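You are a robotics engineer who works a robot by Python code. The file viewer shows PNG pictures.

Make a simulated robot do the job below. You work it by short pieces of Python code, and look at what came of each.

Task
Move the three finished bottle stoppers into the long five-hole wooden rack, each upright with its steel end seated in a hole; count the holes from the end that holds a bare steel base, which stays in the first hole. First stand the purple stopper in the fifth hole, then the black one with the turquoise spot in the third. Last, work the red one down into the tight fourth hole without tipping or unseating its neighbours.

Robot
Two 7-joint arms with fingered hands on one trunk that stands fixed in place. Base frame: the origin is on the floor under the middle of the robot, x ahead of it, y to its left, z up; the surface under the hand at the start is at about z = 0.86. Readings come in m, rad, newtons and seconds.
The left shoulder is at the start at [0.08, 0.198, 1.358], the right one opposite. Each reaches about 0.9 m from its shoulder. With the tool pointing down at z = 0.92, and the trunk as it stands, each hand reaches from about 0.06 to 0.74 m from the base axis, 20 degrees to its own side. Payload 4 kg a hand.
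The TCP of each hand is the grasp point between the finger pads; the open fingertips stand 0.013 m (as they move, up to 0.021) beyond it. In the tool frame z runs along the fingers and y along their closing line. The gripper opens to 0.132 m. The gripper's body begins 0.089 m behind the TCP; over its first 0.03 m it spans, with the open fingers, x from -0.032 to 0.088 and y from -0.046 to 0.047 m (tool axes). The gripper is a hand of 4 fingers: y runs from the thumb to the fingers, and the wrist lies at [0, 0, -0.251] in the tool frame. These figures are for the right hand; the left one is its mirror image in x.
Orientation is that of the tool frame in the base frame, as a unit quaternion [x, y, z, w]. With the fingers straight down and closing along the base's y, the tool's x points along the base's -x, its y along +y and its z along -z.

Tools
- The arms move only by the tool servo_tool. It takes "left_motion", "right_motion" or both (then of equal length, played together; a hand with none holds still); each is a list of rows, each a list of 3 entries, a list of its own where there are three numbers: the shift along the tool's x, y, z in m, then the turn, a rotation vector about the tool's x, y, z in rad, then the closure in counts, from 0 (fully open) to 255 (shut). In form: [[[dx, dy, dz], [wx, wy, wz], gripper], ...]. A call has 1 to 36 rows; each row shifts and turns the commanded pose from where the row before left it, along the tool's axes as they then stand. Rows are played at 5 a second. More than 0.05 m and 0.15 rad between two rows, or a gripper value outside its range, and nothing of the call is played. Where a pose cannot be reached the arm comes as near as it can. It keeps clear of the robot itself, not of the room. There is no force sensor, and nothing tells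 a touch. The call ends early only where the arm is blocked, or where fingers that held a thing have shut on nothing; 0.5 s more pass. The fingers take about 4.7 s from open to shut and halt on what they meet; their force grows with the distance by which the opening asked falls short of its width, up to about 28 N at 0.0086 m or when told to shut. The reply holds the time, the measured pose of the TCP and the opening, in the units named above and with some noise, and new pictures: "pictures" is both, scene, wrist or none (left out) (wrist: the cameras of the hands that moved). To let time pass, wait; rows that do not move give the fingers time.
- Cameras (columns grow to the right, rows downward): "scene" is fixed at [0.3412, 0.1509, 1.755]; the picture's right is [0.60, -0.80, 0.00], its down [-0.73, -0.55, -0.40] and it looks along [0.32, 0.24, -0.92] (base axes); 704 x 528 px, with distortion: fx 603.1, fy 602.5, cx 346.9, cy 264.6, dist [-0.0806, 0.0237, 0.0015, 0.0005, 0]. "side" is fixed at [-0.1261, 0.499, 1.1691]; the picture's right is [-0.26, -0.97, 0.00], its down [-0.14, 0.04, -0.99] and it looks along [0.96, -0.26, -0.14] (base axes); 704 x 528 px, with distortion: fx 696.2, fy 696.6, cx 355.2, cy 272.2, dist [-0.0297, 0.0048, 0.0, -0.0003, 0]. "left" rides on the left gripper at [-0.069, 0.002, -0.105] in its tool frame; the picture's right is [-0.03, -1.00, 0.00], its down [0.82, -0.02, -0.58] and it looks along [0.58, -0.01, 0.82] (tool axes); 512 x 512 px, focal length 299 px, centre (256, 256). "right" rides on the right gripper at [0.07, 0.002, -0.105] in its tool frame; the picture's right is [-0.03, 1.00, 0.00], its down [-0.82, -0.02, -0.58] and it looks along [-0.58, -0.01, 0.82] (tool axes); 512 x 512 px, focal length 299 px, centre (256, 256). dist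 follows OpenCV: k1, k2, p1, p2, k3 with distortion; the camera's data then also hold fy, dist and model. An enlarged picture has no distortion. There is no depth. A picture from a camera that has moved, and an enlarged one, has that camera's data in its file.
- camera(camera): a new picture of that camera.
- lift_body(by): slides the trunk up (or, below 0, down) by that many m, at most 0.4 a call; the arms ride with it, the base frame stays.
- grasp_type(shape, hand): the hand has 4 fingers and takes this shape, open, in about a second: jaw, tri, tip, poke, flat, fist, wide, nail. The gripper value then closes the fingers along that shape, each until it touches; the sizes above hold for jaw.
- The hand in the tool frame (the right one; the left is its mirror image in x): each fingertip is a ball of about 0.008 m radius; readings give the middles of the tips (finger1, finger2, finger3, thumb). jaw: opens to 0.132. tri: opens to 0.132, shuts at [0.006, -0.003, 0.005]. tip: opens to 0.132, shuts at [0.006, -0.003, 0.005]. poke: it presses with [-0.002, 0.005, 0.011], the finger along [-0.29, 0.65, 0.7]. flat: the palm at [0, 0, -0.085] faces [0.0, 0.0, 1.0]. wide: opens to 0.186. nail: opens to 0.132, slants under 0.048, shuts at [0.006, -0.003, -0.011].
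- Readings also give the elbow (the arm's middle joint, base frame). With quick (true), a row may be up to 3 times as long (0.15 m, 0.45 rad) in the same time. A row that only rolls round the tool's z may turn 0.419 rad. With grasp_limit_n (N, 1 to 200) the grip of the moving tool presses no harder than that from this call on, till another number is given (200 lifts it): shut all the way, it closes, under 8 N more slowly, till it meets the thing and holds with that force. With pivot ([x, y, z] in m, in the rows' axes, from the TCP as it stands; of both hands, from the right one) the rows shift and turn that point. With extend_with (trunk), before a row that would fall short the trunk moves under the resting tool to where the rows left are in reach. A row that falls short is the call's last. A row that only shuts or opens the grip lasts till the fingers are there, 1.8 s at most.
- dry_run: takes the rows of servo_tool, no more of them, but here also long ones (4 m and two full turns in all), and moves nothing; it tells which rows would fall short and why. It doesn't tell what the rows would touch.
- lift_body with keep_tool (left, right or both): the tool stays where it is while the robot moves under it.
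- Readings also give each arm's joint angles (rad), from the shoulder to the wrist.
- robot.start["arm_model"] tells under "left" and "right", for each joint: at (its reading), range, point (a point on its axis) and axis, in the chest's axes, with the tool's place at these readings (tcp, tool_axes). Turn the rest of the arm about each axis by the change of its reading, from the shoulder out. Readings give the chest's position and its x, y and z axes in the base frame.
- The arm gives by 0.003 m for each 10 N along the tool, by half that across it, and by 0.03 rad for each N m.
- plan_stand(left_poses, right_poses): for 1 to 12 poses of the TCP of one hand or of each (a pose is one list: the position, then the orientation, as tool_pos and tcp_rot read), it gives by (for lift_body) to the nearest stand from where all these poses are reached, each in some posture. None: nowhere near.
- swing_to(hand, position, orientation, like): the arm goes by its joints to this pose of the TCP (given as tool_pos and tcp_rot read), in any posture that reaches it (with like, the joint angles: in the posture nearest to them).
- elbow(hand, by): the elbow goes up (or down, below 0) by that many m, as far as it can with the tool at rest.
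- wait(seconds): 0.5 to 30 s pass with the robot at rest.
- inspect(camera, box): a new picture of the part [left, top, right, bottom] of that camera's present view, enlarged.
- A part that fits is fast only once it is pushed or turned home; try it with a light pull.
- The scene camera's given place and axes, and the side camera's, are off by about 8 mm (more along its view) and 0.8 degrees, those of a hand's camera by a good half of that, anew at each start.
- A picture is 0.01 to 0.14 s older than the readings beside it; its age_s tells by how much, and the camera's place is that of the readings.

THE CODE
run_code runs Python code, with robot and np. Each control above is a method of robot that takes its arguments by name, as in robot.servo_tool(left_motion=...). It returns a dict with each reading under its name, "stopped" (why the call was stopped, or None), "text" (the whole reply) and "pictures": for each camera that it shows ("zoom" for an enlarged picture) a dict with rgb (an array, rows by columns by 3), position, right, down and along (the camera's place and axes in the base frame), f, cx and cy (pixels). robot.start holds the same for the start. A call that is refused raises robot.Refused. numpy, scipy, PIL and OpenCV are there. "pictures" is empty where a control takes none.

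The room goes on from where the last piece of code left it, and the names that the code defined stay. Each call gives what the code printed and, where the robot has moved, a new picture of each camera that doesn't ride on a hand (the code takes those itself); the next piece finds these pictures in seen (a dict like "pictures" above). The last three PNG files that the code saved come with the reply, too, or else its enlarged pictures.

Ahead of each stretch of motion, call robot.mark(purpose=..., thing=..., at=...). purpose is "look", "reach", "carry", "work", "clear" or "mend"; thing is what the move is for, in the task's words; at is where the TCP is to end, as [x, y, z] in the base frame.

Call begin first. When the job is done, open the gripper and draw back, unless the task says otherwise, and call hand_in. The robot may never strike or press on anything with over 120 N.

Request:
begin()

```text
The code runs in /workdir/runs/start0.
time_s: 0.0
left_tool_pos: [0.3768, 0.5135, 1.0748]
left_tcp_rot: [0.0, 1.0, -0.001, 0.0]
left_gripper_width: 0.1318
left_shape: jaw
left_fingertips: [[-0.018, 0.0738, 0.0055], [0.0185, 0.0741, 0.005], [0.0173, -0.0741, 0.005], [-0.018, -0.0743, 0.0044]]
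left_joint angles: [0.819, -0.162, 1.655, 0.571, 1.847, 2.862, 2.597]
left_elbow: [0.1748, 0.3033, 1.2177]
right_tool_pos: [0.6213, 0.0441, 1.0742]
right_tcp_rot: [0.0, 1.0, 0.0, 0.0]
right_gripper_width: 0.1316
right_shape: jaw
right_fingertips: [[0.0183, 0.0741, 0.0051], [-0.0174, 0.0743, 0.0049], [-0.0178, -0.074, 0.0055], [0.0181, -0.074, 0.0046]]
right_joint angles: [-0.419, 0.935, 0.178, 0.942, 1.873, 2.833, 0.719]
right_elbow: [0.353, -0.0764, 1.2196]
trunk travel left (down, up): [-0.767, 0.073]
chest position: [0.0034, 0.003, 1.3568]
chest axes: [[1.0, 0.0, -0.0026], [0.0, 1.0, -0.0016], [0.0026, 0.0016, 1.0]]
at 0 s; pictures: scene, side
```

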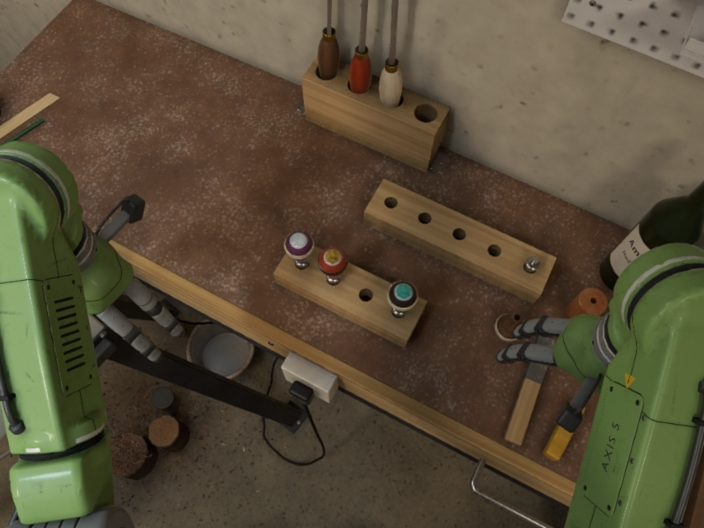

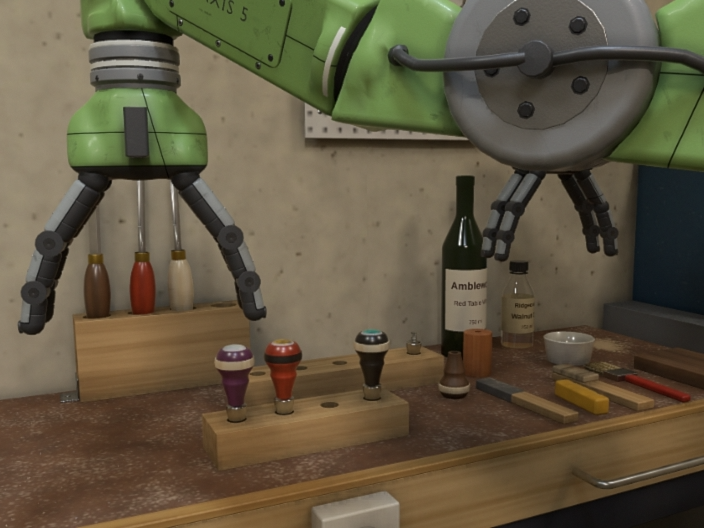

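```python
import numpy as np, cv2, json
from PIL import Image
print(robot.start.keys())
for k,v in robot.start['pictures'].items():
    print(k,{a:(b if a!='rgb' else b.shape) for a,b in v.items()})
print(json.dumps(robot.start['arm_model'],default=lambda x:np.array(x).tolist()))
z1=robot.inspect(camera='scene',box=[260,200,440,335])
z2=robot.inspect(camera='scene',box=[350,160,570,325])
z3=robot.inspect(camera='side',box=[190,300,450,495])
print(z1.keys(), z1['pictures'].keys())
print({a:(b if a!='rgb' else b.shape) for a,b in z1['pictures']['zoom'].items()})
```

```text
dict_keys(['stopped', 'text', 'time_s', 'left_tool_pos', 'left_tcp_rot', 'left_gripper_width', 'left_shape', 'left_fingertips', 'left_joint angles', 'left_elbow', 'right_tool_pos', 'right_tcp_rot', 'right_gripper_width', 'right_shape', 'right_fingertips', 'right_joint angles', 'right_elbow', 'trunk travel left (down, up)', 'chest position', 'chest axes', 'pictures', 'arm_model'])
scene {'position': array([0.3412, 0.1509, 1.755 ]), 'right': array([ 0.6025, -0.7981,  0.    ]), 'down': array([-0.7319, -0.5525, -0.3988]), 'along': array([ 0.3183,  0.2403, -0.917 ]), 'f': 603.1, 'cx': 346.9, 'cy': 264.6, 'fy': 602.5, 'dist': array([-0.0806,  0.0237,  0.0015,  0.0005,  0.    ]), 'model': 'radial', 'age_s': 0.095, 'rgb': (528, 704, 3)}
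right {'position': array([0.5524, 0.0459, 1.1782]), 'right': array([ 0.0252,  0.9997, -0.0014]), 'down': array([ 0.8161, -0.0197,  0.5776]), 'along': array([ 0.5774, -0.0157, -0.8163]), 'f': 299.4, 'cx': 256.0, 'cy': 256.0, 'age_s': 0.088, 'rgb': (512, 512, 3)}
left {'position': array([0.4454, 0.5159, 1.178 ]), 'right': array([ 2.640e-02, -9.997e-01,  8.000e-04]), 'down': array([-0.8159, -0.0211,  0.5778]), 'along': array([-0.5775, -0.0159, -0.8162]), 'f': 299.4, 'cx': 256.0, 'cy': 256.0, 'age_s': 0.068, 'rgb': (512, 512, 3)}
side {'position': array([-0.1261,  0.499 ,  1.1691]), 'right': array([-0.2595, -0.9657,  0.    ]), 'down': array([-0.1358,  0.0365, -0.9901]), 'along': array([ 0.9561, -0.2569, -0.1406]), 'f': 696.2, 'cx': 355.2, 'cy': 272.2, 'fy': 696.6, 'dist': array([-0.0297,  0.0048,  0.    , -0.0003,  0.    ]), 'model': 'radial', 'age_s': 0.063, 'rgb': (528, 704, 3)}
{"left": {"at": [0.81926, -0.16301, 1.6544, 0.57072, 1.84638, 2.86147, 2.5974], "range": [[-1.8675, 1.8675], [-1.15192, 2.16421], [-0.45379, 1.65806], [0.03491, 2.56563], [-2.86234, 2.86234], [-2.86234, 2.86234], [-3.00197, 3.00197]], "point": [[0.0761, 0.1952, 0.1007], [0.0764, 0.1953, 0.0007], [0.0582, 0.1757, -0.1651], [0.1744, 0.3001, -0.142], [0.2448, 0.3754, -0.1274], [0.3694, 0.5089, -0.029], [0.3697, 0.509, -0.099]], "axis": [[-0.0026, -0.0016, 1.0], [0.7306, -0.6828, 0.0008], [0.7306, -0.6828, 0.0008], [0.7306, -0.6828, 0.0008], [-0.6007, -0.6434, -0.4744], [-0.743, -0.4494, 0.496], [-0.0043, -0.0022, 1.0]], "slides": [false, false, false, false, false, false, false], "tcp": [0.3705, 0.5094, -0.2803], "tool_axes": [[-1.0, 0.0001, -0.0043], [0.0001, 1.0, 0.0022], [0.0043, 0.0022, -1.0]]}, "right": {"at": [-0.41818, 0.93619, 0.17715, 0.94283, 1.87256, 2.83302, 0.71977], "range": [[-1.8675, 1.8675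], [-1.15192, 2.16421], [-0.45379, 1.65806], [0.03491, 2.56563], [-2.86234, 2.86234], [-2.86234, 2.86234], [-3.00197, 3.00197]], "point": [[0.0761, -0.1999, 0.1001], [0.0764, -0.1997, 0.0], [0.2003, -0.1446, -0.0991], [0.3526, -0.0769, -0.1405], [0.4469, -0.035, -0.1265], [0.6143, 0.0393, -0.0291], [0.6146, 0.0395, -0.0991]], "axis": [[0.0026, 0.0016, -1.0], [0.4061, -0.9138, -0.0004], [0.4061, -0.9138, -0.0004], [0.4061, -0.9138, -0.0004], [0.8071, 0.3584, 0.4692], [0.6536, 0.5722, -0.4954], [0.0048, 0.0029, -1.0]], "slides": [false, false, false, false, false, false, false], "tcp": [0.6155, 0.04, -0.2805], "tool_axes": [[-1.0, 0.0002, -0.0048], [0.0002, 1.0, 0.0029], [0.0048, 0.0029, -1.0]]}}
dict_keys(['stopped', 'text', '3.87 times; it has an f, cx and cy of its own', 'pictures']) dict_keys(['zoom'])
{'position': array([0.3412, 0.1509, 1.755 ]), 'right': array([ 0.6025, -0.7981,  0.    ]), 'down': array([-0.7319, -0.5525, -0.3988]), 'along': array([ 0.3183,  0.2403, -0.917 ]), 'f': 2336.2, 'cx': 339.9, 'cy': 251.3, 'age_s': 0.095, 'rgb': (525, 704, 3)}
at 0 s; pictures: 002_zoom.png, 003_zoom.png, 004_zoom.png
```

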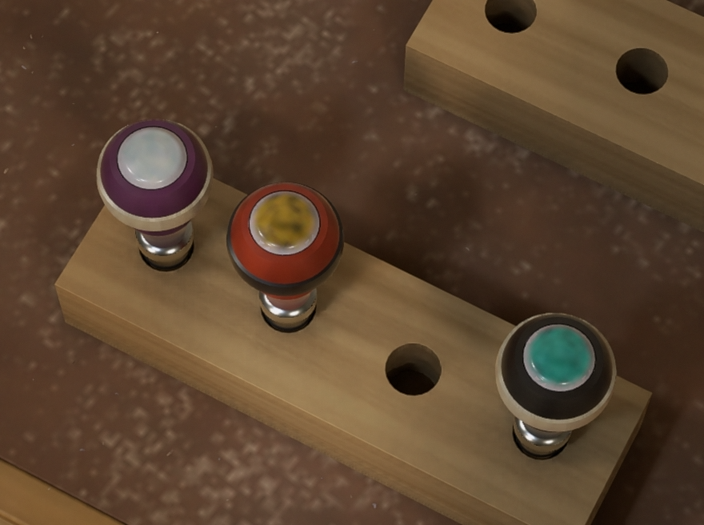

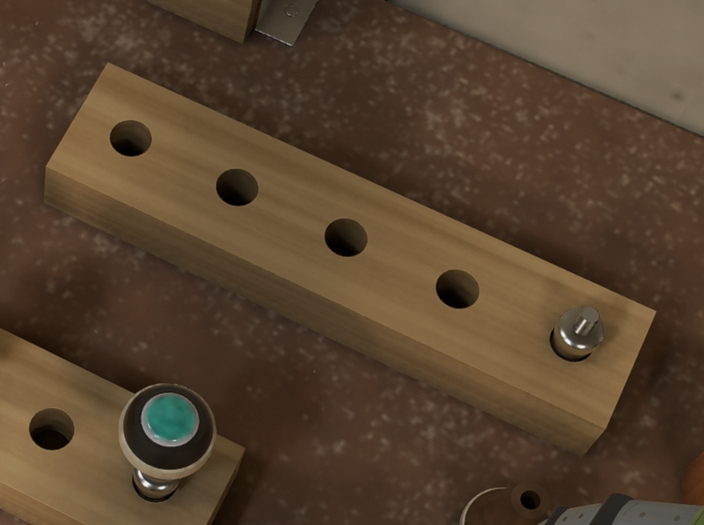

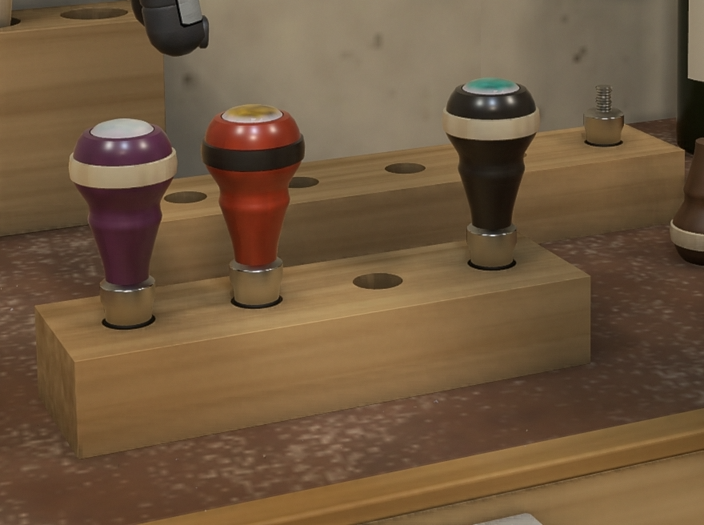

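```python
cl=robot.camera(camera='left'); cr=robot.camera(camera='right')
def save(img,name,scale=1):
    im=Image.fromarray(np.asarray(img).astype(np.uint8))
    if scale!=1: im=im.resize((int(im.width*scale),int(im.height*scale)),Image.LANCZOS)
    im.save(name)
save(cl['pictures']['left']['rgb'],'l.png',1.6); save(cr['pictures']['right']['rgb'],'r.png',1.6)
for z in (z1,z2,z3): print({a:(b if a!='rgb' else b.shape) for a,b in z['pictures']['zoom'].items()})
```

```text
{'position': array([0.3412, 0.1509, 1.755 ]), 'right': array([ 0.6025, -0.7981,  0.    ]), 'down': array([-0.7319, -0.5525, -0.3988]), 'along': array([ 0.3183,  0.2403, -0.917 ]), 'f': 2336.2, 'cx': 339.9, 'cy': 251.3, 'age_s': 0.095, 'rgb': (525, 704, 3)}
{'position': array([0.3412, 0.1509, 1.755 ]), 'right': array([ 0.6025, -0.7981,  0.    ]), 'down': array([-0.7319, -0.5525, -0.3988]), 'along': array([ 0.3183,  0.2403, -0.917 ]), 'f': 1892.9, 'cx': -7.7, 'cy': 333.3, 'age_s': 0.095, 'rgb': (525, 704, 3)}
{'position': array([-0.1261,  0.499 ,  1.1691]), 'right': array([-0.2595, -0.9657,  0.    ]), 'down': array([-0.1358,  0.0365, -0.9901]), 'along': array([ 0.9561, -0.2569, -0.1406]), 'f': 1865.4, 'cx': 446.7, 'cy': -74.6, 'age_s': 0.063, 'rgb': (525, 704, 3)}
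at 0 s; pictures: l.png, r.png
```

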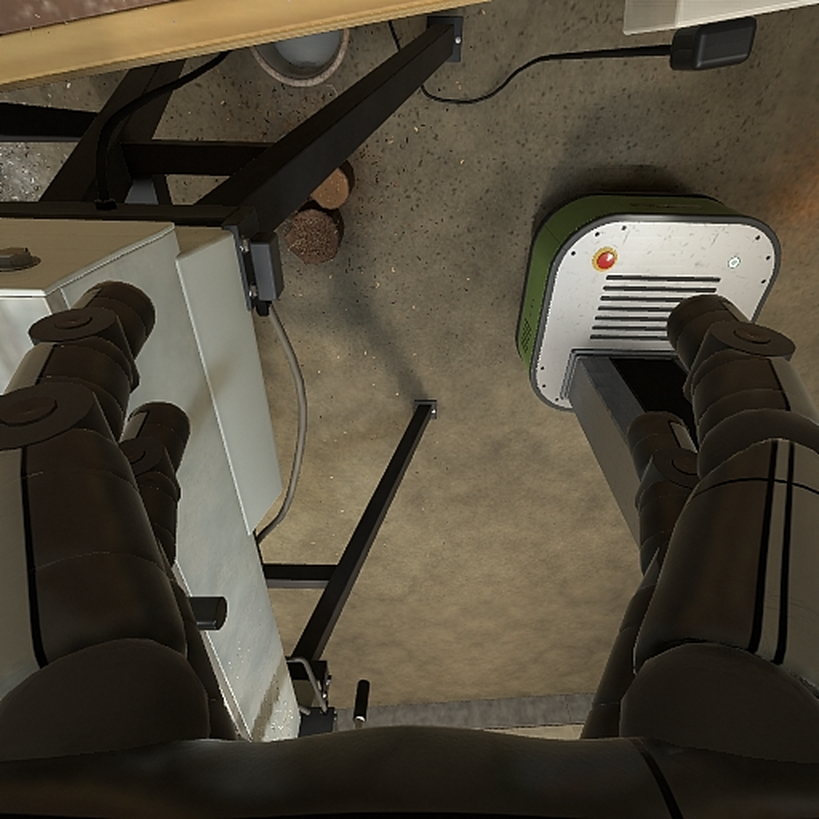

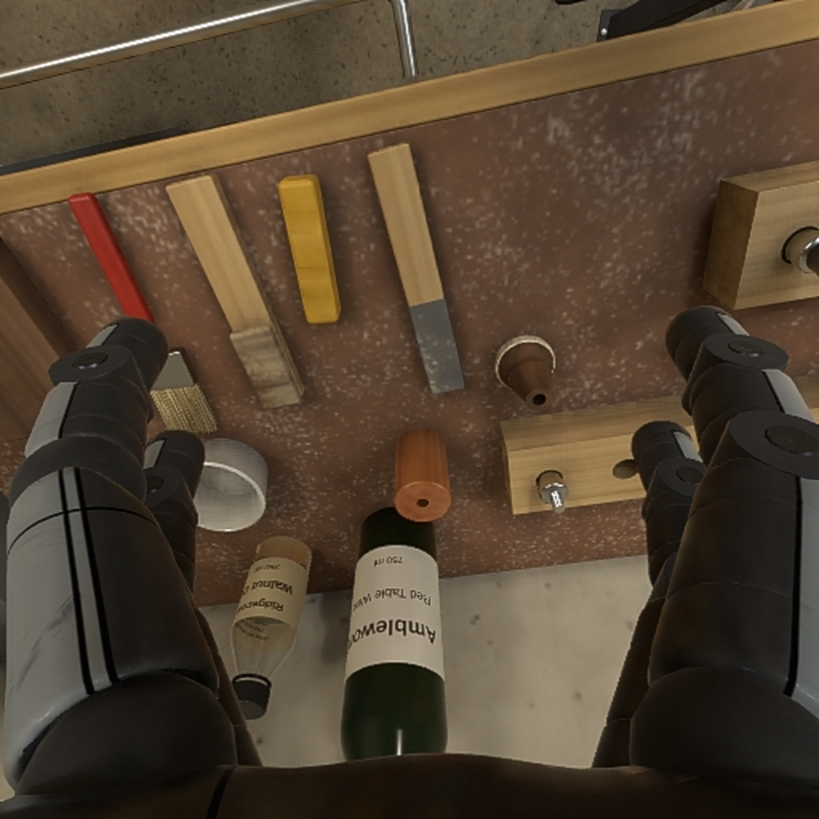

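```python
def ray(c,u,v):
    if 'dist' in c and c.get('dist') is not None:
        K=np.array([[c['f'],0,c['cx']],[0,c.get('fy',c['f']),c['cy']],[0,0,1]])
        x,y=cv2.undistortPoints(np.array([[[u,v]]],float),K,np.array(c['dist'],float))[0,0]
    else:
        x=(u-c['cx'])/c['f']; y=(v-c['cy'])/c.get('fy',c['f'])
    d=np.array(c['along'])+x*np.array(c['right'])+y*np.array(c['down'])
    return np.array(c['position'],float), d/np.linalg.norm(d)
def proj(c,P):
    d=np.array(P)-c['position']; x=d@c['right']/(d@c['along']); y=d@c['down']/(d@c['along'])
    if 'dist' in c and c.get('dist') is not None:
        k1,k2,p1,p2,k3=c['dist']; r2=x*x+y*y; s=1+k1*r2+k2*r2*r2+k3*r2**3
        x,y=x*s+2*p1*x*y+p2*(r2+2*x*x), y*s+p1*(r2+2*y*y)+2*p2*x*y
    return np.array([c['cx']+c['f']*x, c['cy']+c.get('fy',c['f'])*y])
def tri(*obs):
    A=np.zeros((3,3));b=np.zeros(3);R=[]
    for c,u,v in obs:
        o,d=ray(c,u,v);M=np.eye(3)-np.outer(d,d);A+=M;b+=M@o;R.append((o,M))
    P=np.linalg.solve(A,b)
    return P,[float(np.linalg.norm(M@(P-o))) for o,M in R]
def onz(c,u,v,z):
    o,d=ray(c,u,v);return o+d*(z-o[2])/d[2]
np.set_printoptions(precision=4,suppress=True,linewidth=150)
A=z1['pictures']['zoom'];B=z2['pictures']['zoom'];C=z3['pictures']['zoom'];R0=cr['pictures']['right']
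print('purple top',tri((A,152,157),(C,121,127)))
print('red top',tri((A,284,221),(C,252,112)))
print('black top',tri((A,559,356),(C,491,85)))
print('empty hole',tri((A,413,369),(C,378,281)))
print('short FL top',tri((A,55,286),(C,75,361)))
print('short BR top',tri((A,652,394),(C,530,240)))
print('hole2',tri((B,457,289),(C,405,168)))
print('hole4',tri((B,237,187),(C,185,197)))
print('base stud top',tri((B,591,315),(C,603,87)))
print('long FR top',tri((B,607,427),(C,685,151)))
print('long FR top',tri((B,607,427),(C,685,151),(R0,502/1.6,421/1.6)))
print('short BR top',tri((A,652,394),(C,530,240),(R0,735/1.6,307/1.6)))
zs=[robot.inspect(camera='side',box=b)['pictures']['zoom'] for b in ([200,330,320,430],[335,320,455,410])]
zs.append(robot.inspect(camera='scene',box=[365,175,483,263])['pictures']['zoom'])
```

```text
purple top (array([0.5979, 0.4337, 0.9858]), [0.003666687337049025, 0.0036666873370487336])
red top (array([0.6068, 0.3798, 0.9863]), [0.00415436105182742, 0.004154361051827441])
black top (array([0.6246, 0.2719, 0.9869]), [0.0056996311605756285, 0.005699631160575516])
empty hole (array([0.6147, 0.3252, 0.9076]), [0.004916232574038094, 0.004916232574038123])
short FL top (array([0.557 , 0.4568, 0.9074]), [0.0032778145456866248, 0.0032778145456865498])
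short BR top (array([0.6625, 0.2442, 0.9047]), [0.0032836495069444305, 0.003283649506944358])
hole2 (array([0.8144, 0.2365, 0.8911]), [0.0327630834551221, 0.03276308345512198])
hole4 (array([0.795 , 0.3585, 0.8884]), [0.03186233360044796, 0.03186233360044796])
base stud top (array([0.807 , 0.1521, 0.9377]), [0.008100522548847432, 0.008100522548847324])
long FR top (array([0.7775, 0.116 , 0.9073]), [0.007850459117745045, 0.007850459117744981])
long FR top (array([0.7725, 0.1136, 0.9032]), [0.005463614811808008, 0.0133835407764443, 0.012568658103504578])
short BR top (array([0.6696, 0.2425, 0.9019]), [0.007113978692795136, 0.002906196406740367, 0.0057904419666682215])
at 0 s; pictures: 007_zoom.png, 008_zoom.png, 009_zoom.png
```

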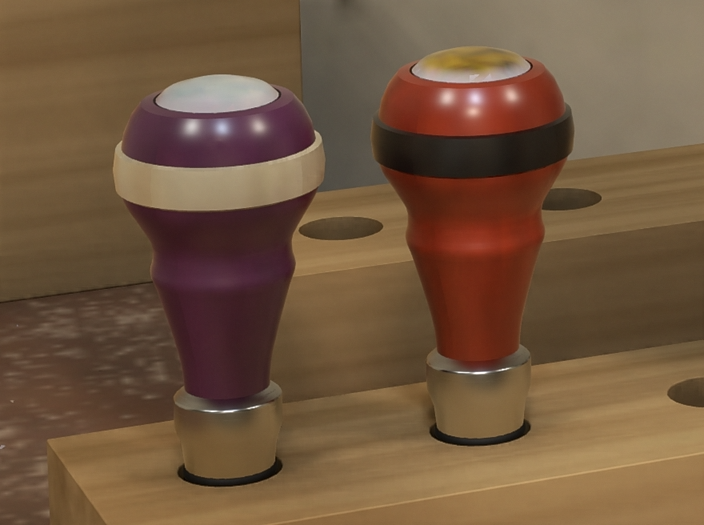

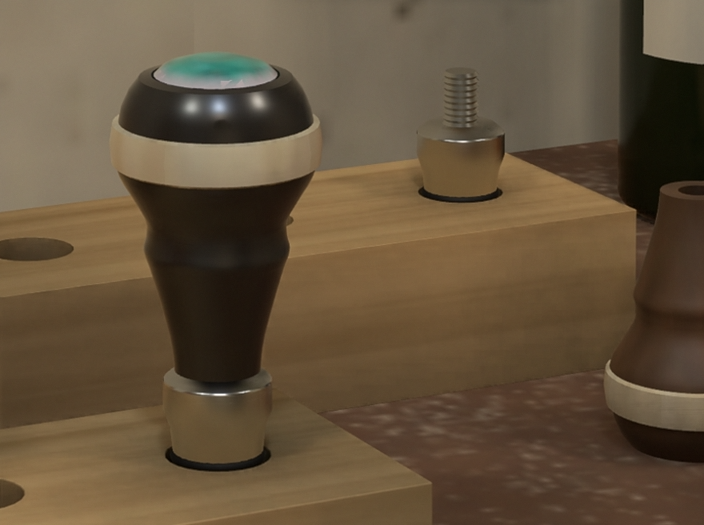

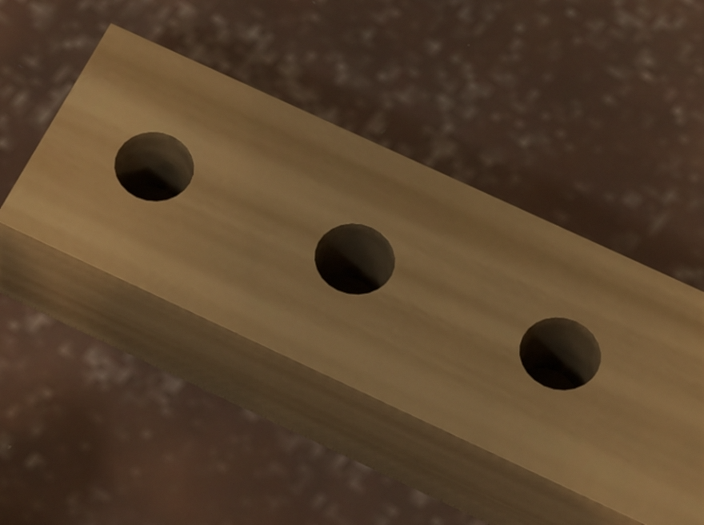

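```python
def zoom(cam,box): return robot.inspect(camera=cam,box=[int(round(b)) for b in box])['pictures']['zoom']
S1=zoom('side',[0,200,290,360]); S2=zoom('side',[470,170,630,290]); S3=zoom('scene',[470,270,630,390])
```

```text
at 0 s; pictures: 010_zoom.png, 011_zoom.png, 012_zoom.png
```

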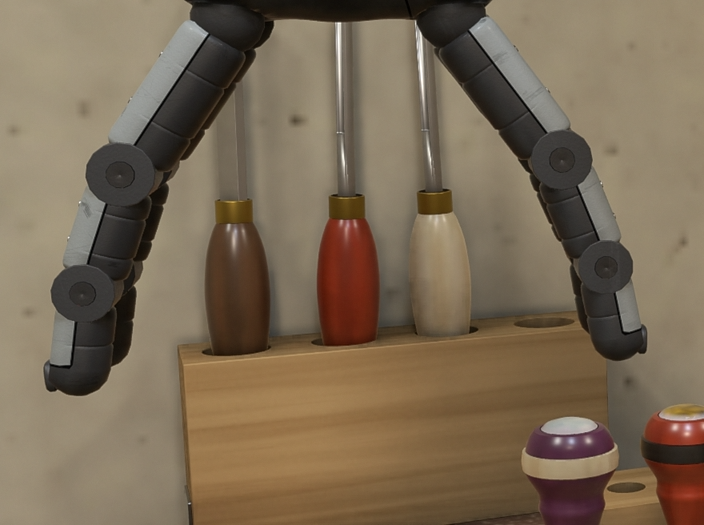

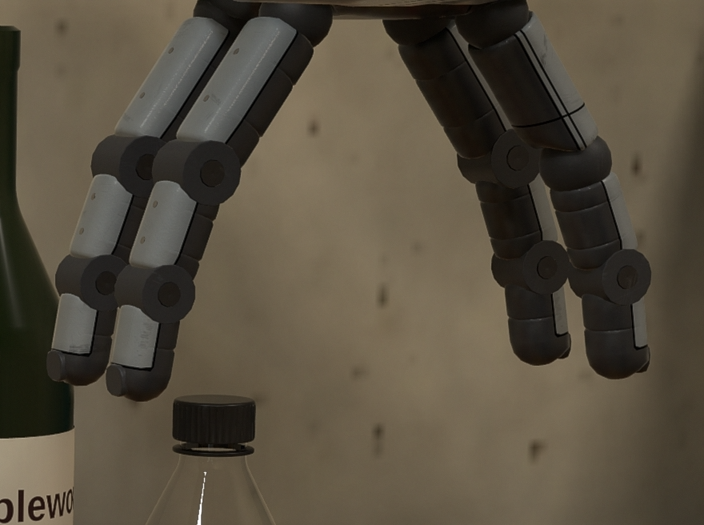

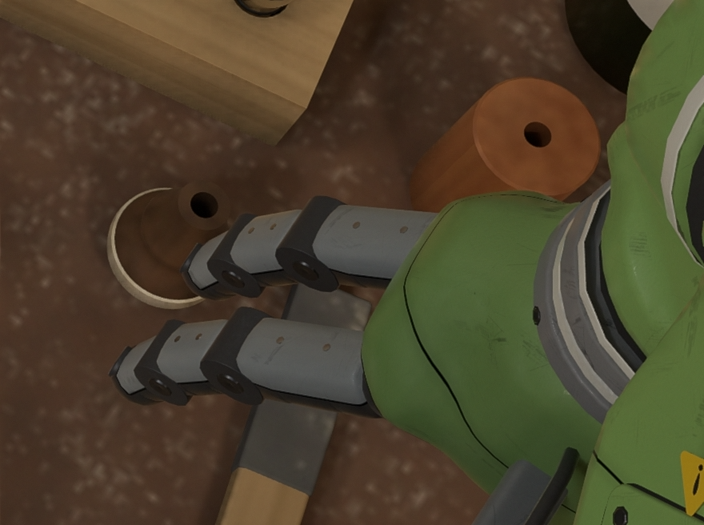

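```python
S4=zoom('right',[220,190,420,340]); S5=zoom('right',[392,85,512,205]); S6=zoom('scene',[90,270,230,375])
```

```text
at 0 s; pictures: 013_zoom.png, 014_zoom.png, 015_zoom.png
```

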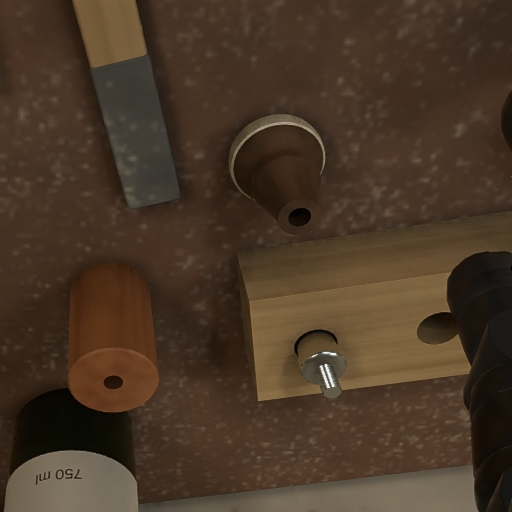

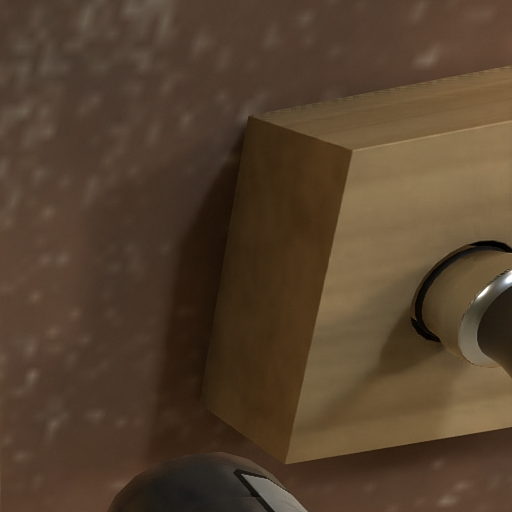

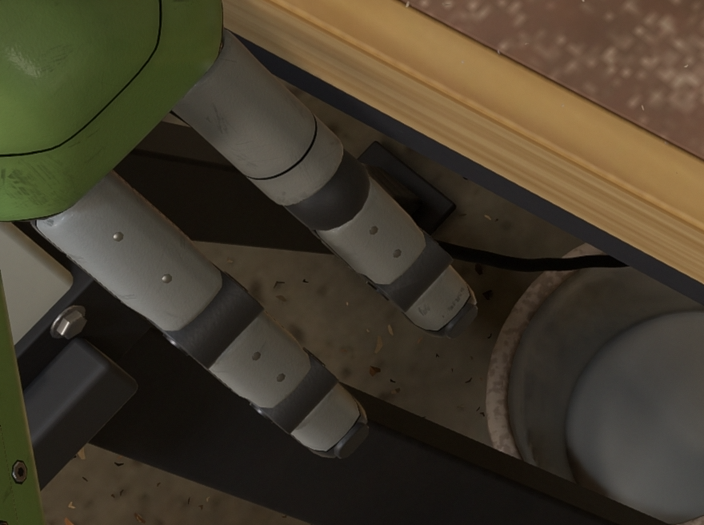

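```python
S7=zoom('right',[140,75,330,265]); S8=zoom('side',[460,330,640,465]); S9=zoom('scene',[460,360,620,480])
```

```text
at 0 s; pictures: 016_zoom.png, 017_zoom.png, 018_zoom.png
```

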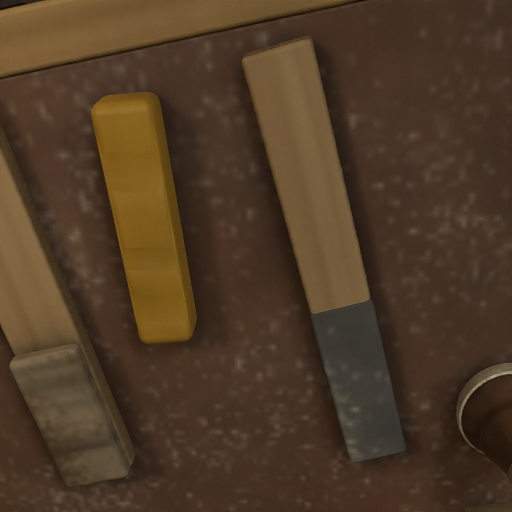

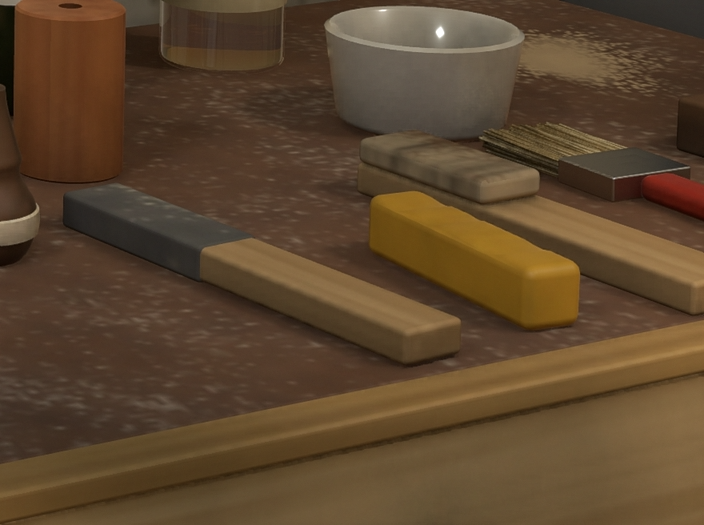

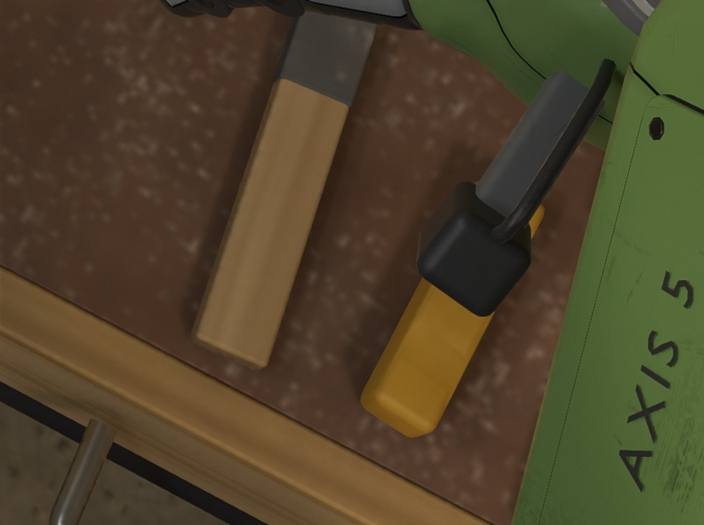

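```python
from scipy.optimize import least_squares
from scipy.spatial.transform import Rotation as Rot
st=robot.start
def pose(r,h): return np.array(r[h+'_tool_pos'],float), Rot.from_quat(r[h+'_tcp_rot']).as_matrix()
def tips(r,h):
    p,R=pose(r,h); return np.array([p+R@np.array(t) for t in r[h+'_fingertips']])
TL=tips(st,'left');TR=tips(st,'right');print(TL,TR)
def corr(c,d):
    M=np.stack([c['right'],c['down'],c['along']],1)
    U,_,Vt=np.linalg.svd(M);M=U@Vt
    M2=M@Rot.from_rotvec(d[3:]).as_matrix()
    o={k:v for k,v in c.items()}
    o['position']=np.array(c['position'])+M@d[:3];o['right'],o['down'],o['along']=M2.T
    return o
OBS=[]
def ob(cam,c,sig,**kw):
    for n,(u,v) in kw.items(): OBS.append((cam,c,n,u,v,sig))
ob('scene',A,1.5,sFLt=(55,286),sBRt=(652,394),sH2=(413,369))
ob('scene',A,3,sFLb=(65,322),ptop=(152,157),rtop=(284,221),ktop=(559,356))
ob('scene',B,1.2,lBLt=(108,63),lFLt=(46,166),lBRt=(656,312),lFRt=(607,427),lH5=(130.5,138),lH4=(237,187),lH3=(346,237),lH2=(457.5,289),sBRt=(245,449),sH2=(51,429))
ob('scene',B,2.5,lFLb=(45,202),lFRb=(585,454))
ob('side',C,1.2,sBLt=(35,306),sFLt=(75,361),sFLb=(79,457),sFRt=(590,276),sFRb=(591,361),sH2=(378,281),lH5=(185,197),lH3=(405,168),lFRt=(685,151))
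ob('side',C,3,ptop=(121.5,129),rtop=(252,114),ktop=(491,87))
ob('side',zs[0],1.5,lH5=(341,228),sBLt=(48,439))
ob('side',zs[1],1.5,lFRt=(636,210),lBRt=(506,153),sFRt=(431,482))
ob('scene',zs[2],1.2,lH5=(154,166),lH4=(355,258.5),lH3=(560,353.5),lBLt=(112,24))
ob('right',S4,1.2,lFRt=(249,300),lFRb=(237,254),lBRt=(258,401),orange=(113.5,382),brown=(299.5,217))
ob('right',S4,2.5,lH2=(438,327))
ob('right',S5,1.5,sFRt=(352,151),sFRb=(249,116),sBRt=(286,464))
ob('scene',S3,1.5,orange=(537.5,134),brown=(204,205),lFRt=(307,108),lFRb=(276,145))
ob('side',S8,2,orange=(70,6),stL=(201,249),stR=(252,238))
ob('scene',S9,2.5,stL=(280,79),stR=(349,105))
ob('right',S7,2,stR=(311,314),stL=(370,300))
ob('side',S1,3,TL1=(80,366),TL2=(616,335))
ob('side',S2,3,TR1=(78,358),TR0=(140,372),TR2=(537,338),TR3=(613,350))
ob('scene',S3,6,TR1=(210,270),TR0=(140,375))
ob('scene',S6,6,TL3=(445,303),TL2=(333,424))
FIX={f'TL{i}':TL[i] for i in range(4)};FIX.update({f'TR{i}':TR[i] for i in range(4)})
CAMS=['scene','side','right','left']
def rackpt(r,zt,n,nh):
    cx,cy,yaw,L,W,H,p=r
    u=np.array([-np.sin(yaw),np.cos(yaw),0]);v=np.array([np.cos(yaw),np.sin(yaw),0]);c=np.array([cx,cy,zt])
    if n[0]=='H': return c+u*p*(int(n[1])-(nh+1)/2)+[0,0,H]
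    return c+v*W/2*(1 if n[0]=='B' else -1)+u*L/2*(1 if n[1]=='L' else -1)+[0,0,H if n[2]=='t' else 0]
import re
def israck(n): return re.fullmatch(r'[sl](H\d|[FB][LR][tb])',n) is not None
def solve(verbose=True):
    free=sorted({o[2] for o in OBS if not israck(o[2]) and o[2] not in FIX})
    x0=np.r_[np.zeros(24),0.86,[0.61,0.35,0.17,0.23,0.065,0.04,0.055],[0.78,0.27,0.2,0.3,0.065,0.04,0.058]]
    for n in free: x0=np.r_[x0,tri(*[(o[1],o[3],o[4]) for o in OBS if o[2]==n])[0]]
    def pt(x,n):
        if n in FIX: return FIX[n]
        if israck(n): return rackpt(x[25:32],x[24],n[1:],4) if n[0]=='s' else rackpt(x[32:39],x[24],n[1:],5)
        i=39+3*free.index(n);return x[i:i+3]
    pri=np.r_[[.005,.005,.008,.009,.009,.009]*2,[.003,.003,.004,.005,.005,.005]*2]
    def res(x):
        r=[];cache={}
        for cam,c,n,u,v,s in OBS:
            i=CAMS.index(cam)*6
            if id(c) not in cache: cache[id(c)]=corr(c,x[i:i+6])
            r.extend((proj(cache[id(c)],pt(x,n))-[u,v])/s)
        return np.r_[r,x[:24]/pri]
    so=least_squares(res,x0,loss='soft_l1',x_scale=0.01);x=so.x;r=res(x)
    sd=np.sqrt(np.diag(np.linalg.inv(so.jac.T@so.jac)))
    if verbose:
        for i,o in enumerate(OBS):
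            if np.hypot(*r[2*i:2*i+2])>1.8: print('out',o[0],o[2],r[2*i:2*i+2]*o[5])
        print('rms',np.sqrt(np.mean(r**2)));print(x[:24].reshape(4,6));print('zt',x[24],sd[24]);print(x[25:32],sd[25:32]);print(x[32:39],sd[32:39])
    D={c:x[6*i:6*i+6] for i,c in enumerate(CAMS)}
    P={n:pt(x,n) for n in free+[f'sH{i}' for i in range(1,5)]+[f'lH{i}' for i in range(1,6)]+[a+b+c+d for a in 'sl' for b in 'FB' for c in 'LR' for d in 'tb']}
    return D,P,x
D,P,X=solve()
for n in P:
    if not re.fullmatch(r'[sl][FB][LR][tb]',n): print(n,P[n])
```

```text
[[0.3948 0.5873 1.0692]
 [0.3583 0.5876 1.0697]
 [0.3595 0.4394 1.0699]
 [0.3948 0.4392 1.0705]] [[ 0.603   0.1182  1.0691]
 [ 0.6387  0.1184  1.0693]
 [ 0.6391 -0.0299  1.0687]
 [ 0.6032 -0.0299  1.0696]]
out side lBRt [-6.0801 -3.205 ]
rms 0.5770063573543214
[[ 0.0037 -0.002   0.0096  0.0049 -0.0014 -0.0055]
 [ 0.0034  0.0022 -0.0099 -0.003   0.0032  0.0091]
 [-0.0009 -0.0045 -0.0073  0.0042  0.0001  0.0006]
 [ 0.     -0.     -0.     -0.     -0.     -0.    ]]
zt 0.8609071517622855 0.0010834523121635257
[0.6179 0.3512 0.165  0.2268 0.0692 0.0391 0.0545] [0.0015 0.0006 0.0033 0.0008 0.0005 0.0004 0.0009]
[0.7946 0.2686 0.1595 0.3022 0.0692 0.0384 0.0603] [0.0021 0.0008 0.0031 0.0011 0.0006 0.0005 0.0002]
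brown [0.7207 0.1248 0.922 ]
ktop [0.6317 0.27   0.9801]
orange [0.81   0.0481 0.9258]
ptop [0.6052 0.4332 0.9801]
rtop [0.6141 0.3789 0.9803]
stL [0.669  0.0648 0.8727]
stR [0.6753 0.0413 0.8724]
sH1 [0.6314 0.2706 0.9   ]
sH2 [0.6224 0.3243 0.9   ]
sH3 [0.6135 0.3781 0.9   ]
sH4 [0.6045 0.4319 0.9   ]
lH1 [0.8138 0.1495 0.8993]
lH2 [0.8042 0.209  0.8993]
lH3 [0.7946 0.2686 0.8993]
lH4 [0.7851 0.3281 0.8993]
lH5 [0.7755 0.3876 0.8993]
at 0 s; pictures: none, as the robot has not moved
```

```python
cz=corr(zs[0],D['side'])
def prof(c,axis_xy,pts):
    o=c['position'];n=np.r_[np.array(axis_xy)-o[:2],0];n/=np.linalg.norm(n);t=np.array([n[1],-n[0],0])
    for name,(a,b) in pts.items():
        Q=[]
        for u,v in (a,b):
            o_,d=ray(c,u,v);s=((np.r_[axis_xy,0]-o_)@n)/(d@n);Q.append(o_+s*d)
        print(name,'dia %.4f z %.4f off %.4f'%(abs((Q[1]-Q[0])@t),(Q[0][2]+Q[1][2])/2,((Q[0]+Q[1])/2-np.r_[axis_xy,0])@t))
prof(cz,P['sH4'][:2],dict(cap=((154,98),(280,93)),rim=((140,103),(296,96)),bandtop=((113,150),(325,141)),bandbot=((114,187),(325,178)),waist=((152,252),(292,245)),bead=((150,273),(296,266)),neck=((184,390),(271,386)),steel=((173,404),(285,398)),steellow=((183,463),(277,458)),hole=((178,473),(283,466))))
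AM=robot.start['arm_model']
CH=np.array(st['chest position']);CA=np.array(st['chest axes']).T
def fk(q,h='left',dz=0,full=False):
    m=AM[h];R=np.eye(3);t=np.zeros(3);pts=[]
    for i in range(7):
        p=np.array(m['point'][i]);a=np.array(m['axis'][i]);a/=np.linalg.norm(a)
        pts.append(CH+[0,0,dz]+CA@(R@p+t))
        Ri=Rot.from_rotvec(a*(q[i]-m['at'][i])).as_matrix()
        t=t+R@(p-Ri@p);R=R@Ri
    pos=CH+[0,0,dz]+CA@(R@np.array(m['tcp'])+t);Rt=CA@R@np.array(m['tool_axes']).T
    return (pos,Rt,np.array(pts)) if full else (pos,Rt)
print(fk(AM['left']['at'],full=True))
def ik(p,R,q0,h='left',dz=0):
    lo,hi=np.array(AM[h]['range']).T
    q0=np.clip(q0,lo+1e-3,hi-1e-3)
    def f(q):
        a,b=fk(q,h,dz);return np.r_[(a-p),0.2*Rot.from_matrix(b@R.T).as_rotvec(),0.001*(q-q0)]
    s=least_squares(f,q0,bounds=(lo,hi));r=f(s.x)
    return s.x,np.linalg.norm(r[:3]),np.linalg.norm(r[3:6])*5
RD=np.array([[-1,0,0],[0,1,0],[0,0,-1.]])
def Rt(yaw,tilt,roll=0): return Rot.from_euler('z',yaw,degrees=True).as_matrix()@Rot.from_euler('y',-tilt,degrees=True).as_matrix()@RD@Rot.from_euler('z',roll,degrees=True).as_matrix()
print(Rt(0,30))
for tilt in (0,10,15,20,25,30,40,50,60,75):
    poses=[]
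    for n in ('sH4','sH1','lH5','lH3'):
        for z in (0.965,1.02):
            poses.append(list(map(float,np.r_[P[n][:2],z,Rot.from_matrix(Rt(9.3,tilt)).as_quat()])))
    r=robot.plan_stand(left_poses=poses)
    print(tilt,r['text'])
```

```text
cap dia 0.0256 z 0.9802 off -0.0011
rim dia 0.0318 z 0.9793 off -0.0009
bandtop dia 0.0432 z 0.9695 off -0.0009
bandbot dia 0.0431 z 0.9617 off -0.0011
waist dia 0.0287 z 0.9475 off -0.0011
bead dia 0.0299 z 0.9430 off -0.0010
neck dia 0.0179 z 0.9174 off -0.0010
steel dia 0.0231 z 0.9145 off -0.0008
steellow dia 0.0194 z 0.9016 off -0.0010
hole dia 0.0217 z 0.8996 off -0.0009
(array([0.3732, 0.512 , 1.0747]), array([[-1.    ,  0.0001,  0.0017],
       [ 0.0001,  1.    ,  0.0006],
       [-0.0017,  0.0006, -1.    ]]), array([[0.0798, 0.1984, 1.457 ],
       [0.0798, 0.1983, 1.357 ],
       [0.0612, 0.1784, 1.1913],
       [0.1774, 0.3029, 1.2139],
       [0.2479, 0.3782, 1.2282],
       [0.3727, 0.5119, 1.326 ],
       [0.3728, 0.5118, 1.256 ]]))
[[-0.866  0.     0.5  ]
 [ 0.     1.     0.   ]
 [-0.5    0.    -0.866]]
0 by: None
10 by: None
15 by: None
20 by: None
25 by: None
30 by: -0.1
40 by: -0.2
50 by: -0.2
60 by: -0.2
75 by: -0.2
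at 0 s; pictures: scene, side
```

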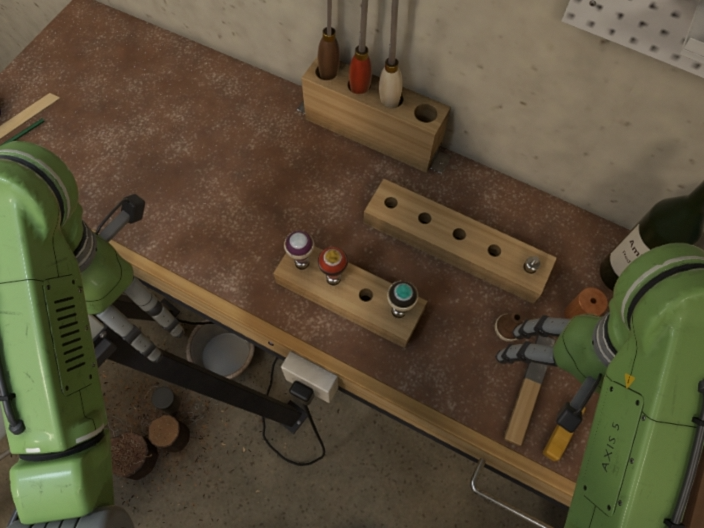

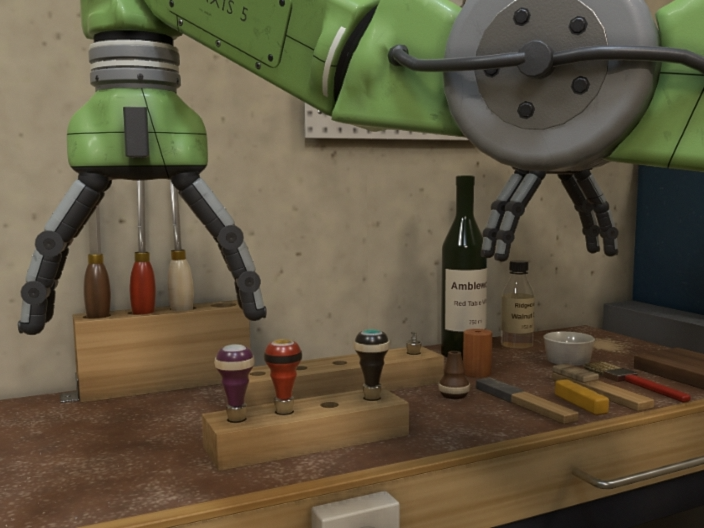

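```python
q0=np.array(AM['left']['at'])
lo,hi=np.array(AM['left']['range']).T
best=0
for q3 in np.linspace(lo[2],hi[2],60):
    for q4 in np.linspace(lo[3],1.0,30):
        q=q0.copy();q[2]=q3;q[3]=q4;pts=fk(q,full=True)[2];d=np.linalg.norm(pts[5]-pts[1])
        if d>best: best=d;bq=(q3,q4)
print(best,bq)
for dz in (0,-0.1,-0.15):
  for tilt in (22,26,30,35):
    for roll in (0,90,-90):
        out=[]
        q=q0.copy()
        for s in np.linspace(0.2,1,5):
            q,e,er=ik((1-s)*np.array(st['left_tool_pos'])+s*np.r_[P['sH4'][:2],0.965],Rt(9.3*s,tilt*s,roll*s),q,dz=dz*s)
        for n in ('sH4','lH5','sH1','lH3'):
            q,e,er=ik(np.r_[P[n][:2],0.965],Rt(9.3,tilt,roll),q,dz=dz)
            out.append('%s %s e%.3f/%.2f'%(n,np.round(q,2),e,er))
        print(dz,tilt,roll,' | '.join(out[:2]+out[3:]))
```

```text
0.6469574671429901 (np.float64(-0.2032315254237288), np.float64(0.33442068965517247))
0 22 0 sH4 [ 0.48  0.75 -0.21  1.65  1.95  2.86  3.  ] e0.060/0.28 | lH5 [ 0.31  0.99 -0.21  1.37  1.89  2.86  3.  ] e0.168/0.41 | lH3 [ 0.14  0.98 -0.21  1.38  1.85  2.86  3.  ] e0.167/0.52
0 22 90 sH4 [0.47 0.11 0.94 0.83 2.68 1.84 2.27] e0.000/0.00 | lH5 [ 0.28  1.28 -0.15  0.33  2.84  1.26  2.66] e0.000/0.00 | lH3 [ 0.09  1.2  -0.12  0.46  2.73  1.35  2.84] e0.000/0.00
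0 22 -90 sH4 [ 0.87  0.98 -0.21  0.93  2.45  2.86  3.  ] e0.125/1.50 | lH5 [ 0.54  1.06 -0.21  1.14  2.11  2.86  3.  ] e0.198/1.72 | lH3 [ 0.38  1.05 -0.21  1.16  2.11  2.86  3.  ] e0.202/1.88
0 26 0 sH4 [ 0.49  0.73 -0.21  1.69  1.97  2.86  3.  ] e0.065/0.31 | lH5 [ 0.47  1.05 -0.21  0.98  2.86  1.96  3.  ] e0.088/0.81 | lH3 [ 0.14  0.97 -0.21  1.41  1.86  2.86  3.  ] e0.169/0.55
0 26 90 sH4 [0.48 0.05 0.95 0.91 2.73 1.76 2.3 ] e0.000/0.00 | lH5 [0.28 0.97 0.19 0.41 2.83 1.32 2.64] e0.000/0.00 | lH3 [0.09 0.95 0.12 0.55 2.71 1.38 2.83] e0.000/0.00
0 26 -90 sH4 [ 0.9   0.99 -0.21  0.88  2.55  2.86  3.  ] e0.128/1.48 | lH5 [ 0.57  1.06 -0.21  1.11  2.2   2.86  3.  ] e0.201/1.72 | lH3 [ 0.43  1.06 -0.21  1.1   2.22  2.86  3.  ] e0.205/1.87
0 30 0 sH4 [ 0.5   0.72 -0.21  1.73  1.99  2.86  3.  ] e0.069/0.35 | lH5 [ 0.47  1.03 -0.21  1.02  2.86  1.96  3.  ] e0.088/0.81 | lH3 [ 0.15  0.96 -0.21  1.45  1.86  2.86  3.  ] e0.170/0.58
0 30 90 sH4 [ 0.49 -0.01  0.94  0.98  2.79  1.68  2.32] e0.000/0.00 | lH5 [0.29 0.81 0.32 0.49 2.85 1.3  2.64] e0.000/0.00 | lH3 [0.08 0.81 0.24 0.61 2.72 1.35 2.85] e0.000/0.00
0 30 -90 sH4 [ 0.94  0.98 -0.21  0.83  2.63  2.86  3.  ] e0.130/1.46 | lH5 [ 0.61  1.07 -0.21  1.06  2.3   2.86  3.  ] e0.205/1.71 | lH3 [ 0.47  1.06 -0.21  1.04  2.33  2.86  3.  ] e0.210/1.85
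0 35 0 sH4 [ 0.52  0.69 -0.21  1.78  2.07  2.82  3.  ] e0.073/0.41 | lH5 [ 0.47  1.   -0.21  1.08  2.86  1.96  3.  ] e0.088/0.82 | lH3 [ 0.15  0.94 -0.21  1.49  1.87  2.86  3.  ] e0.173/0.63
0 35 90 sH4 [ 0.5  -0.05  0.86  1.12  2.86  1.61  2.34] e0.000/0.00 | lH5 [0.29 0.73 0.23 0.74 2.86 1.3  2.64] e0.000/0.00 | lH3 [0.08 0.73 0.18 0.81 2.72 1.32 2.86] e0.000/0.00
0 35 -90 sH4 [ 0.97  0.97 -0.21  0.77  2.74  2.86  3.  ] e0.134/1.44 | lH5 [ 0.66  1.07 -0.21  1.    2.42  2.86  3.  ] e0.211/1.69 | lH3 [ 0.53  1.07 -0.21  0.95  2.48  2.86  3.  ] e0.218/1.83
-0.1 22 0 sH4 [ 0.48  0.82 -0.21  1.73  1.95  2.86  3.  ] e0.018/0.18 | lH5 [ 0.3   1.11 -0.21  1.35  1.87  2.86  3.  ] e0.124/0.35 | lH3 [ 0.13  1.1  -0.21  1.36  1.82  2.86  3.  ] e0.124/0.48
-0.1 22 90 sH4 [0.47 0.17 1.13 0.78 2.53 2.12 2.15] e0.000/0.00 | lH5 [0.28 1.09 0.27 0.39 2.7  1.63 2.53] e0.000/0.00 | lH3 [0.09 1.07 0.23 0.49 2.6  1.69 2.7 ] e0.000/0.00
-0.1 22 -90 sH4 [0.86 1.06 0.24 0.34 2.49 2.86 3.  ] e0.113/1.52 | lH5 [ 0.46  1.16 -0.21  1.19  1.95  2.86  3.  ] e0.159/1.75 | lH3 [ 0.26  1.12 -0.21  1.3   1.84  2.86  3.  ] e0.162/1.89
-0.1 26 0 sH4 [ 0.49  0.8  -0.21  1.79  1.98  2.86  3.  ] e0.023/0.20 | lH5 [ 0.31  1.09 -0.21  1.39  1.89  2.86  3.  ] e0.126/0.38 | lH3 [ 0.13  1.08 -0.21  1.4   1.83  2.86  3.  ] e0.126/0.50
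-0.1 26 90 sH4 [0.48 0.1  1.13 0.87 2.59 2.05 2.18] e0.000/0.00 | lH5 [0.28 0.93 0.42 0.45 2.71 1.62 2.54] e0.000/0.00 | lH3 [0.09 0.92 0.36 0.56 2.6  1.67 2.71] e0.000/0.00
-0.1 26 -90 sH4 [0.9  1.18 0.01 0.37 2.6  2.86 3.  ] e0.112/1.51 | lH5 [ 0.51  1.18 -0.21  1.12  2.08  2.86  3.  ] e0.161/1.75 | lH3 [ 0.32  1.14 -0.21  1.23  1.98  2.86  3.  ] e0.163/1.90
-0.1 30 0 sH4 [ 0.5   0.78 -0.21  1.83  2.    2.86  3.  ] e0.029/0.23 | lH5 [ 0.31  1.08 -0.21  1.43  1.9   2.86  3.  ] e0.128/0.41 | lH3 [ 0.13  1.07 -0.21  1.45  1.83  2.86  3.  ] e0.128/0.52
-0.1 30 90 sH4 [0.49 0.04 1.12 0.96 2.65 1.98 2.21] e0.000/0.00 | lH5 [0.29 0.81 0.51 0.53 2.74 1.58 2.55] e0.000/0.00 | lH3 [0.08 0.8  0.45 0.64 2.61 1.63 2.73] e0.000/0.00
-0.1 30 -90 sH4 [ 0.93  1.28 -0.21  0.44  2.69  2.86  3.  ] e0.113/1.49 | lH5 [ 0.56  1.2  -0.21  1.04  2.21  2.86  3.  ] e0.165/1.74 | lH3 [ 0.39  1.18 -0.21  1.1   2.17  2.86  3.  ] e0.168/1.89
-0.1 35 0 sH4 [ 0.51  0.76 -0.21  1.89  2.02  2.86  3.  ] e0.036/0.27 | lH5 [ 0.31  1.06 -0.21  1.47  1.91  2.86  3.  ] e0.131/0.45 | lH3 [ 0.13  1.05 -0.21  1.5   1.84  2.86  3.  ] e0.130/0.55
-0.1 35 90 sH4 [ 0.5  -0.04  1.1   1.06  2.74  1.88  2.26] e0.000/0.00 | lH5 [0.29 0.68 0.59 0.62 2.77 1.52 2.57] e0.000/0.00 | lH3 [0.08 0.68 0.51 0.72 2.63 1.57 2.76] e0.000/0.00
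-0.1 35 -90 sH4 [ 0.96  1.26 -0.21  0.4   2.79  2.86  3.  ] e0.114/1.47 | lH5 [ 0.62  1.23 -0.21  0.93  2.39  2.86  3.  ] e0.174/1.72 | lH3 [ 0.49  1.23 -0.21  0.89  2.44  2.86  3.  ] e0.181/1.86
-0.15 22 0 sH4 [0.48 0.68 0.2  1.53 1.95 2.86 3.  ] e0.010/0.17 | lH5 [ 0.3   1.18 -0.21  1.32  1.87  2.86  3.  ] e0.106/0.33 | lH3 [ 0.12  1.17 -0.21  1.34  1.8   2.86  3.  ] e0.106/0.46
-0.15 22 90 sH4 [0.47 0.23 1.22 0.71 2.45 2.24 2.08] e0.000/0.00 | lH5 [0.28 1.14 0.32 0.37 2.65 1.75 2.49] e0.000/0.00 | lH3 [0.09 1.11 0.31 0.45 2.56 1.79 2.65] e0.000/0.00
-0.15 22 -90 sH4 [0.86 1.1  0.46 0.08 2.49 2.86 3.  ] e0.113/1.52 | lH5 [ 0.4   1.2  -0.21  1.26  1.81  2.86  3.  ] e0.143/1.75 | lH3 [ 0.18  1.13 -0.21  1.43  1.63  2.86  3.  ] e0.151/1.89
-0.15 26 0 sH4 [ 0.49  0.85 -0.21  1.83  1.97  2.86  3.  ] e0.011/0.18 | lH5 [ 0.3   1.16 -0.21  1.37  1.88  2.86  3.  ] e0.108/0.35 | lH3 [ 0.12  1.15 -0.21  1.39  1.81  2.86  3.  ] e0.108/0.48
-0.15 26 90 sH4 [0.48 0.16 1.22 0.81 2.52 2.18 2.12] e0.000/0.00 | lH5 [0.28 0.98 0.47 0.44 2.66 1.73 2.49] e0.000/0.00 | lH3 [0.09 0.97 0.44 0.52 2.56 1.77 2.66] e0.000/0.00
-0.15 26 -90 sH4 [0.9  1.17 0.33 0.07 2.6  2.86 3.  ] e0.112/1.51 | lH5 [ 0.45  1.23 -0.21  1.19  1.95  2.86  3.  ] e0.144/1.76 | lH3 [ 0.21  1.14 -0.21  1.41  1.73  2.86  3.  ] e0.149/1.90
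-0.15 30 0 sH4 [ 0.5   0.83 -0.21  1.88  1.99  2.86  3.  ] e0.014/0.20 | lH5 [ 0.31  1.14 -0.21  1.41  1.89  2.86  3.  ] e0.110/0.38 | lH3 [ 0.12  1.13 -0.21  1.44  1.81  2.86  3.  ] e0.110/0.49
-0.15 30 90 sH4 [0.49 0.09 1.21 0.91 2.58 2.11 2.16] e0.000/0.00 | lH5 [0.29 0.86 0.57 0.51 2.69 1.7  2.51] e0.000/0.00 | lH3 [0.08 0.85 0.52 0.6  2.57 1.74 2.68] e0.000/0.00
-0.15 30 -90 sH4 [0.92 1.23 0.18 0.08 2.7  2.86 3.  ] e0.111/1.49 | lH5 [ 0.52  1.27 -0.21  1.07  2.12  2.86  3.  ] e0.148/1.75 | lH3 [ 0.27  1.17 -0.21  1.32  1.88  2.86  3.  ] e0.148/1.91
-0.15 35 0 sH4 [ 0.51  0.8  -0.21  1.93  2.02  2.86  3.  ] e0.020/0.23 | lH5 [ 0.31  1.12 -0.21  1.47  1.9   2.86  3.  ] e0.113/0.42 | lH3 [ 0.12  1.11 -0.21  1.49  1.82  2.86  3.  ] e0.113/0.52
-0.15 35 90 sH4 [0.5  0.02 1.19 1.02 2.66 2.02 2.2 ] e0.000/0.00 | lH5 [0.29 0.73 0.65 0.6  2.73 1.64 2.53] e0.000/0.00 | lH3 [0.08 0.73 0.59 0.7  2.59 1.68 2.71] e0.000/0.00
-0.15 35 -90 sH4 [ 0.95  1.35 -0.09  0.15  2.81  2.86  3.  ] e0.110/1.47 | lH5 [ 0.6   1.31 -0.21  0.9   2.35  2.86  3.  ] e0.159/1.73 | lH3 [ 0.46  1.31 -0.21  0.89  2.37  2.86  3.  ] e0.164/1.88
at 0 s; pictures: none, as the robot has not moved
```

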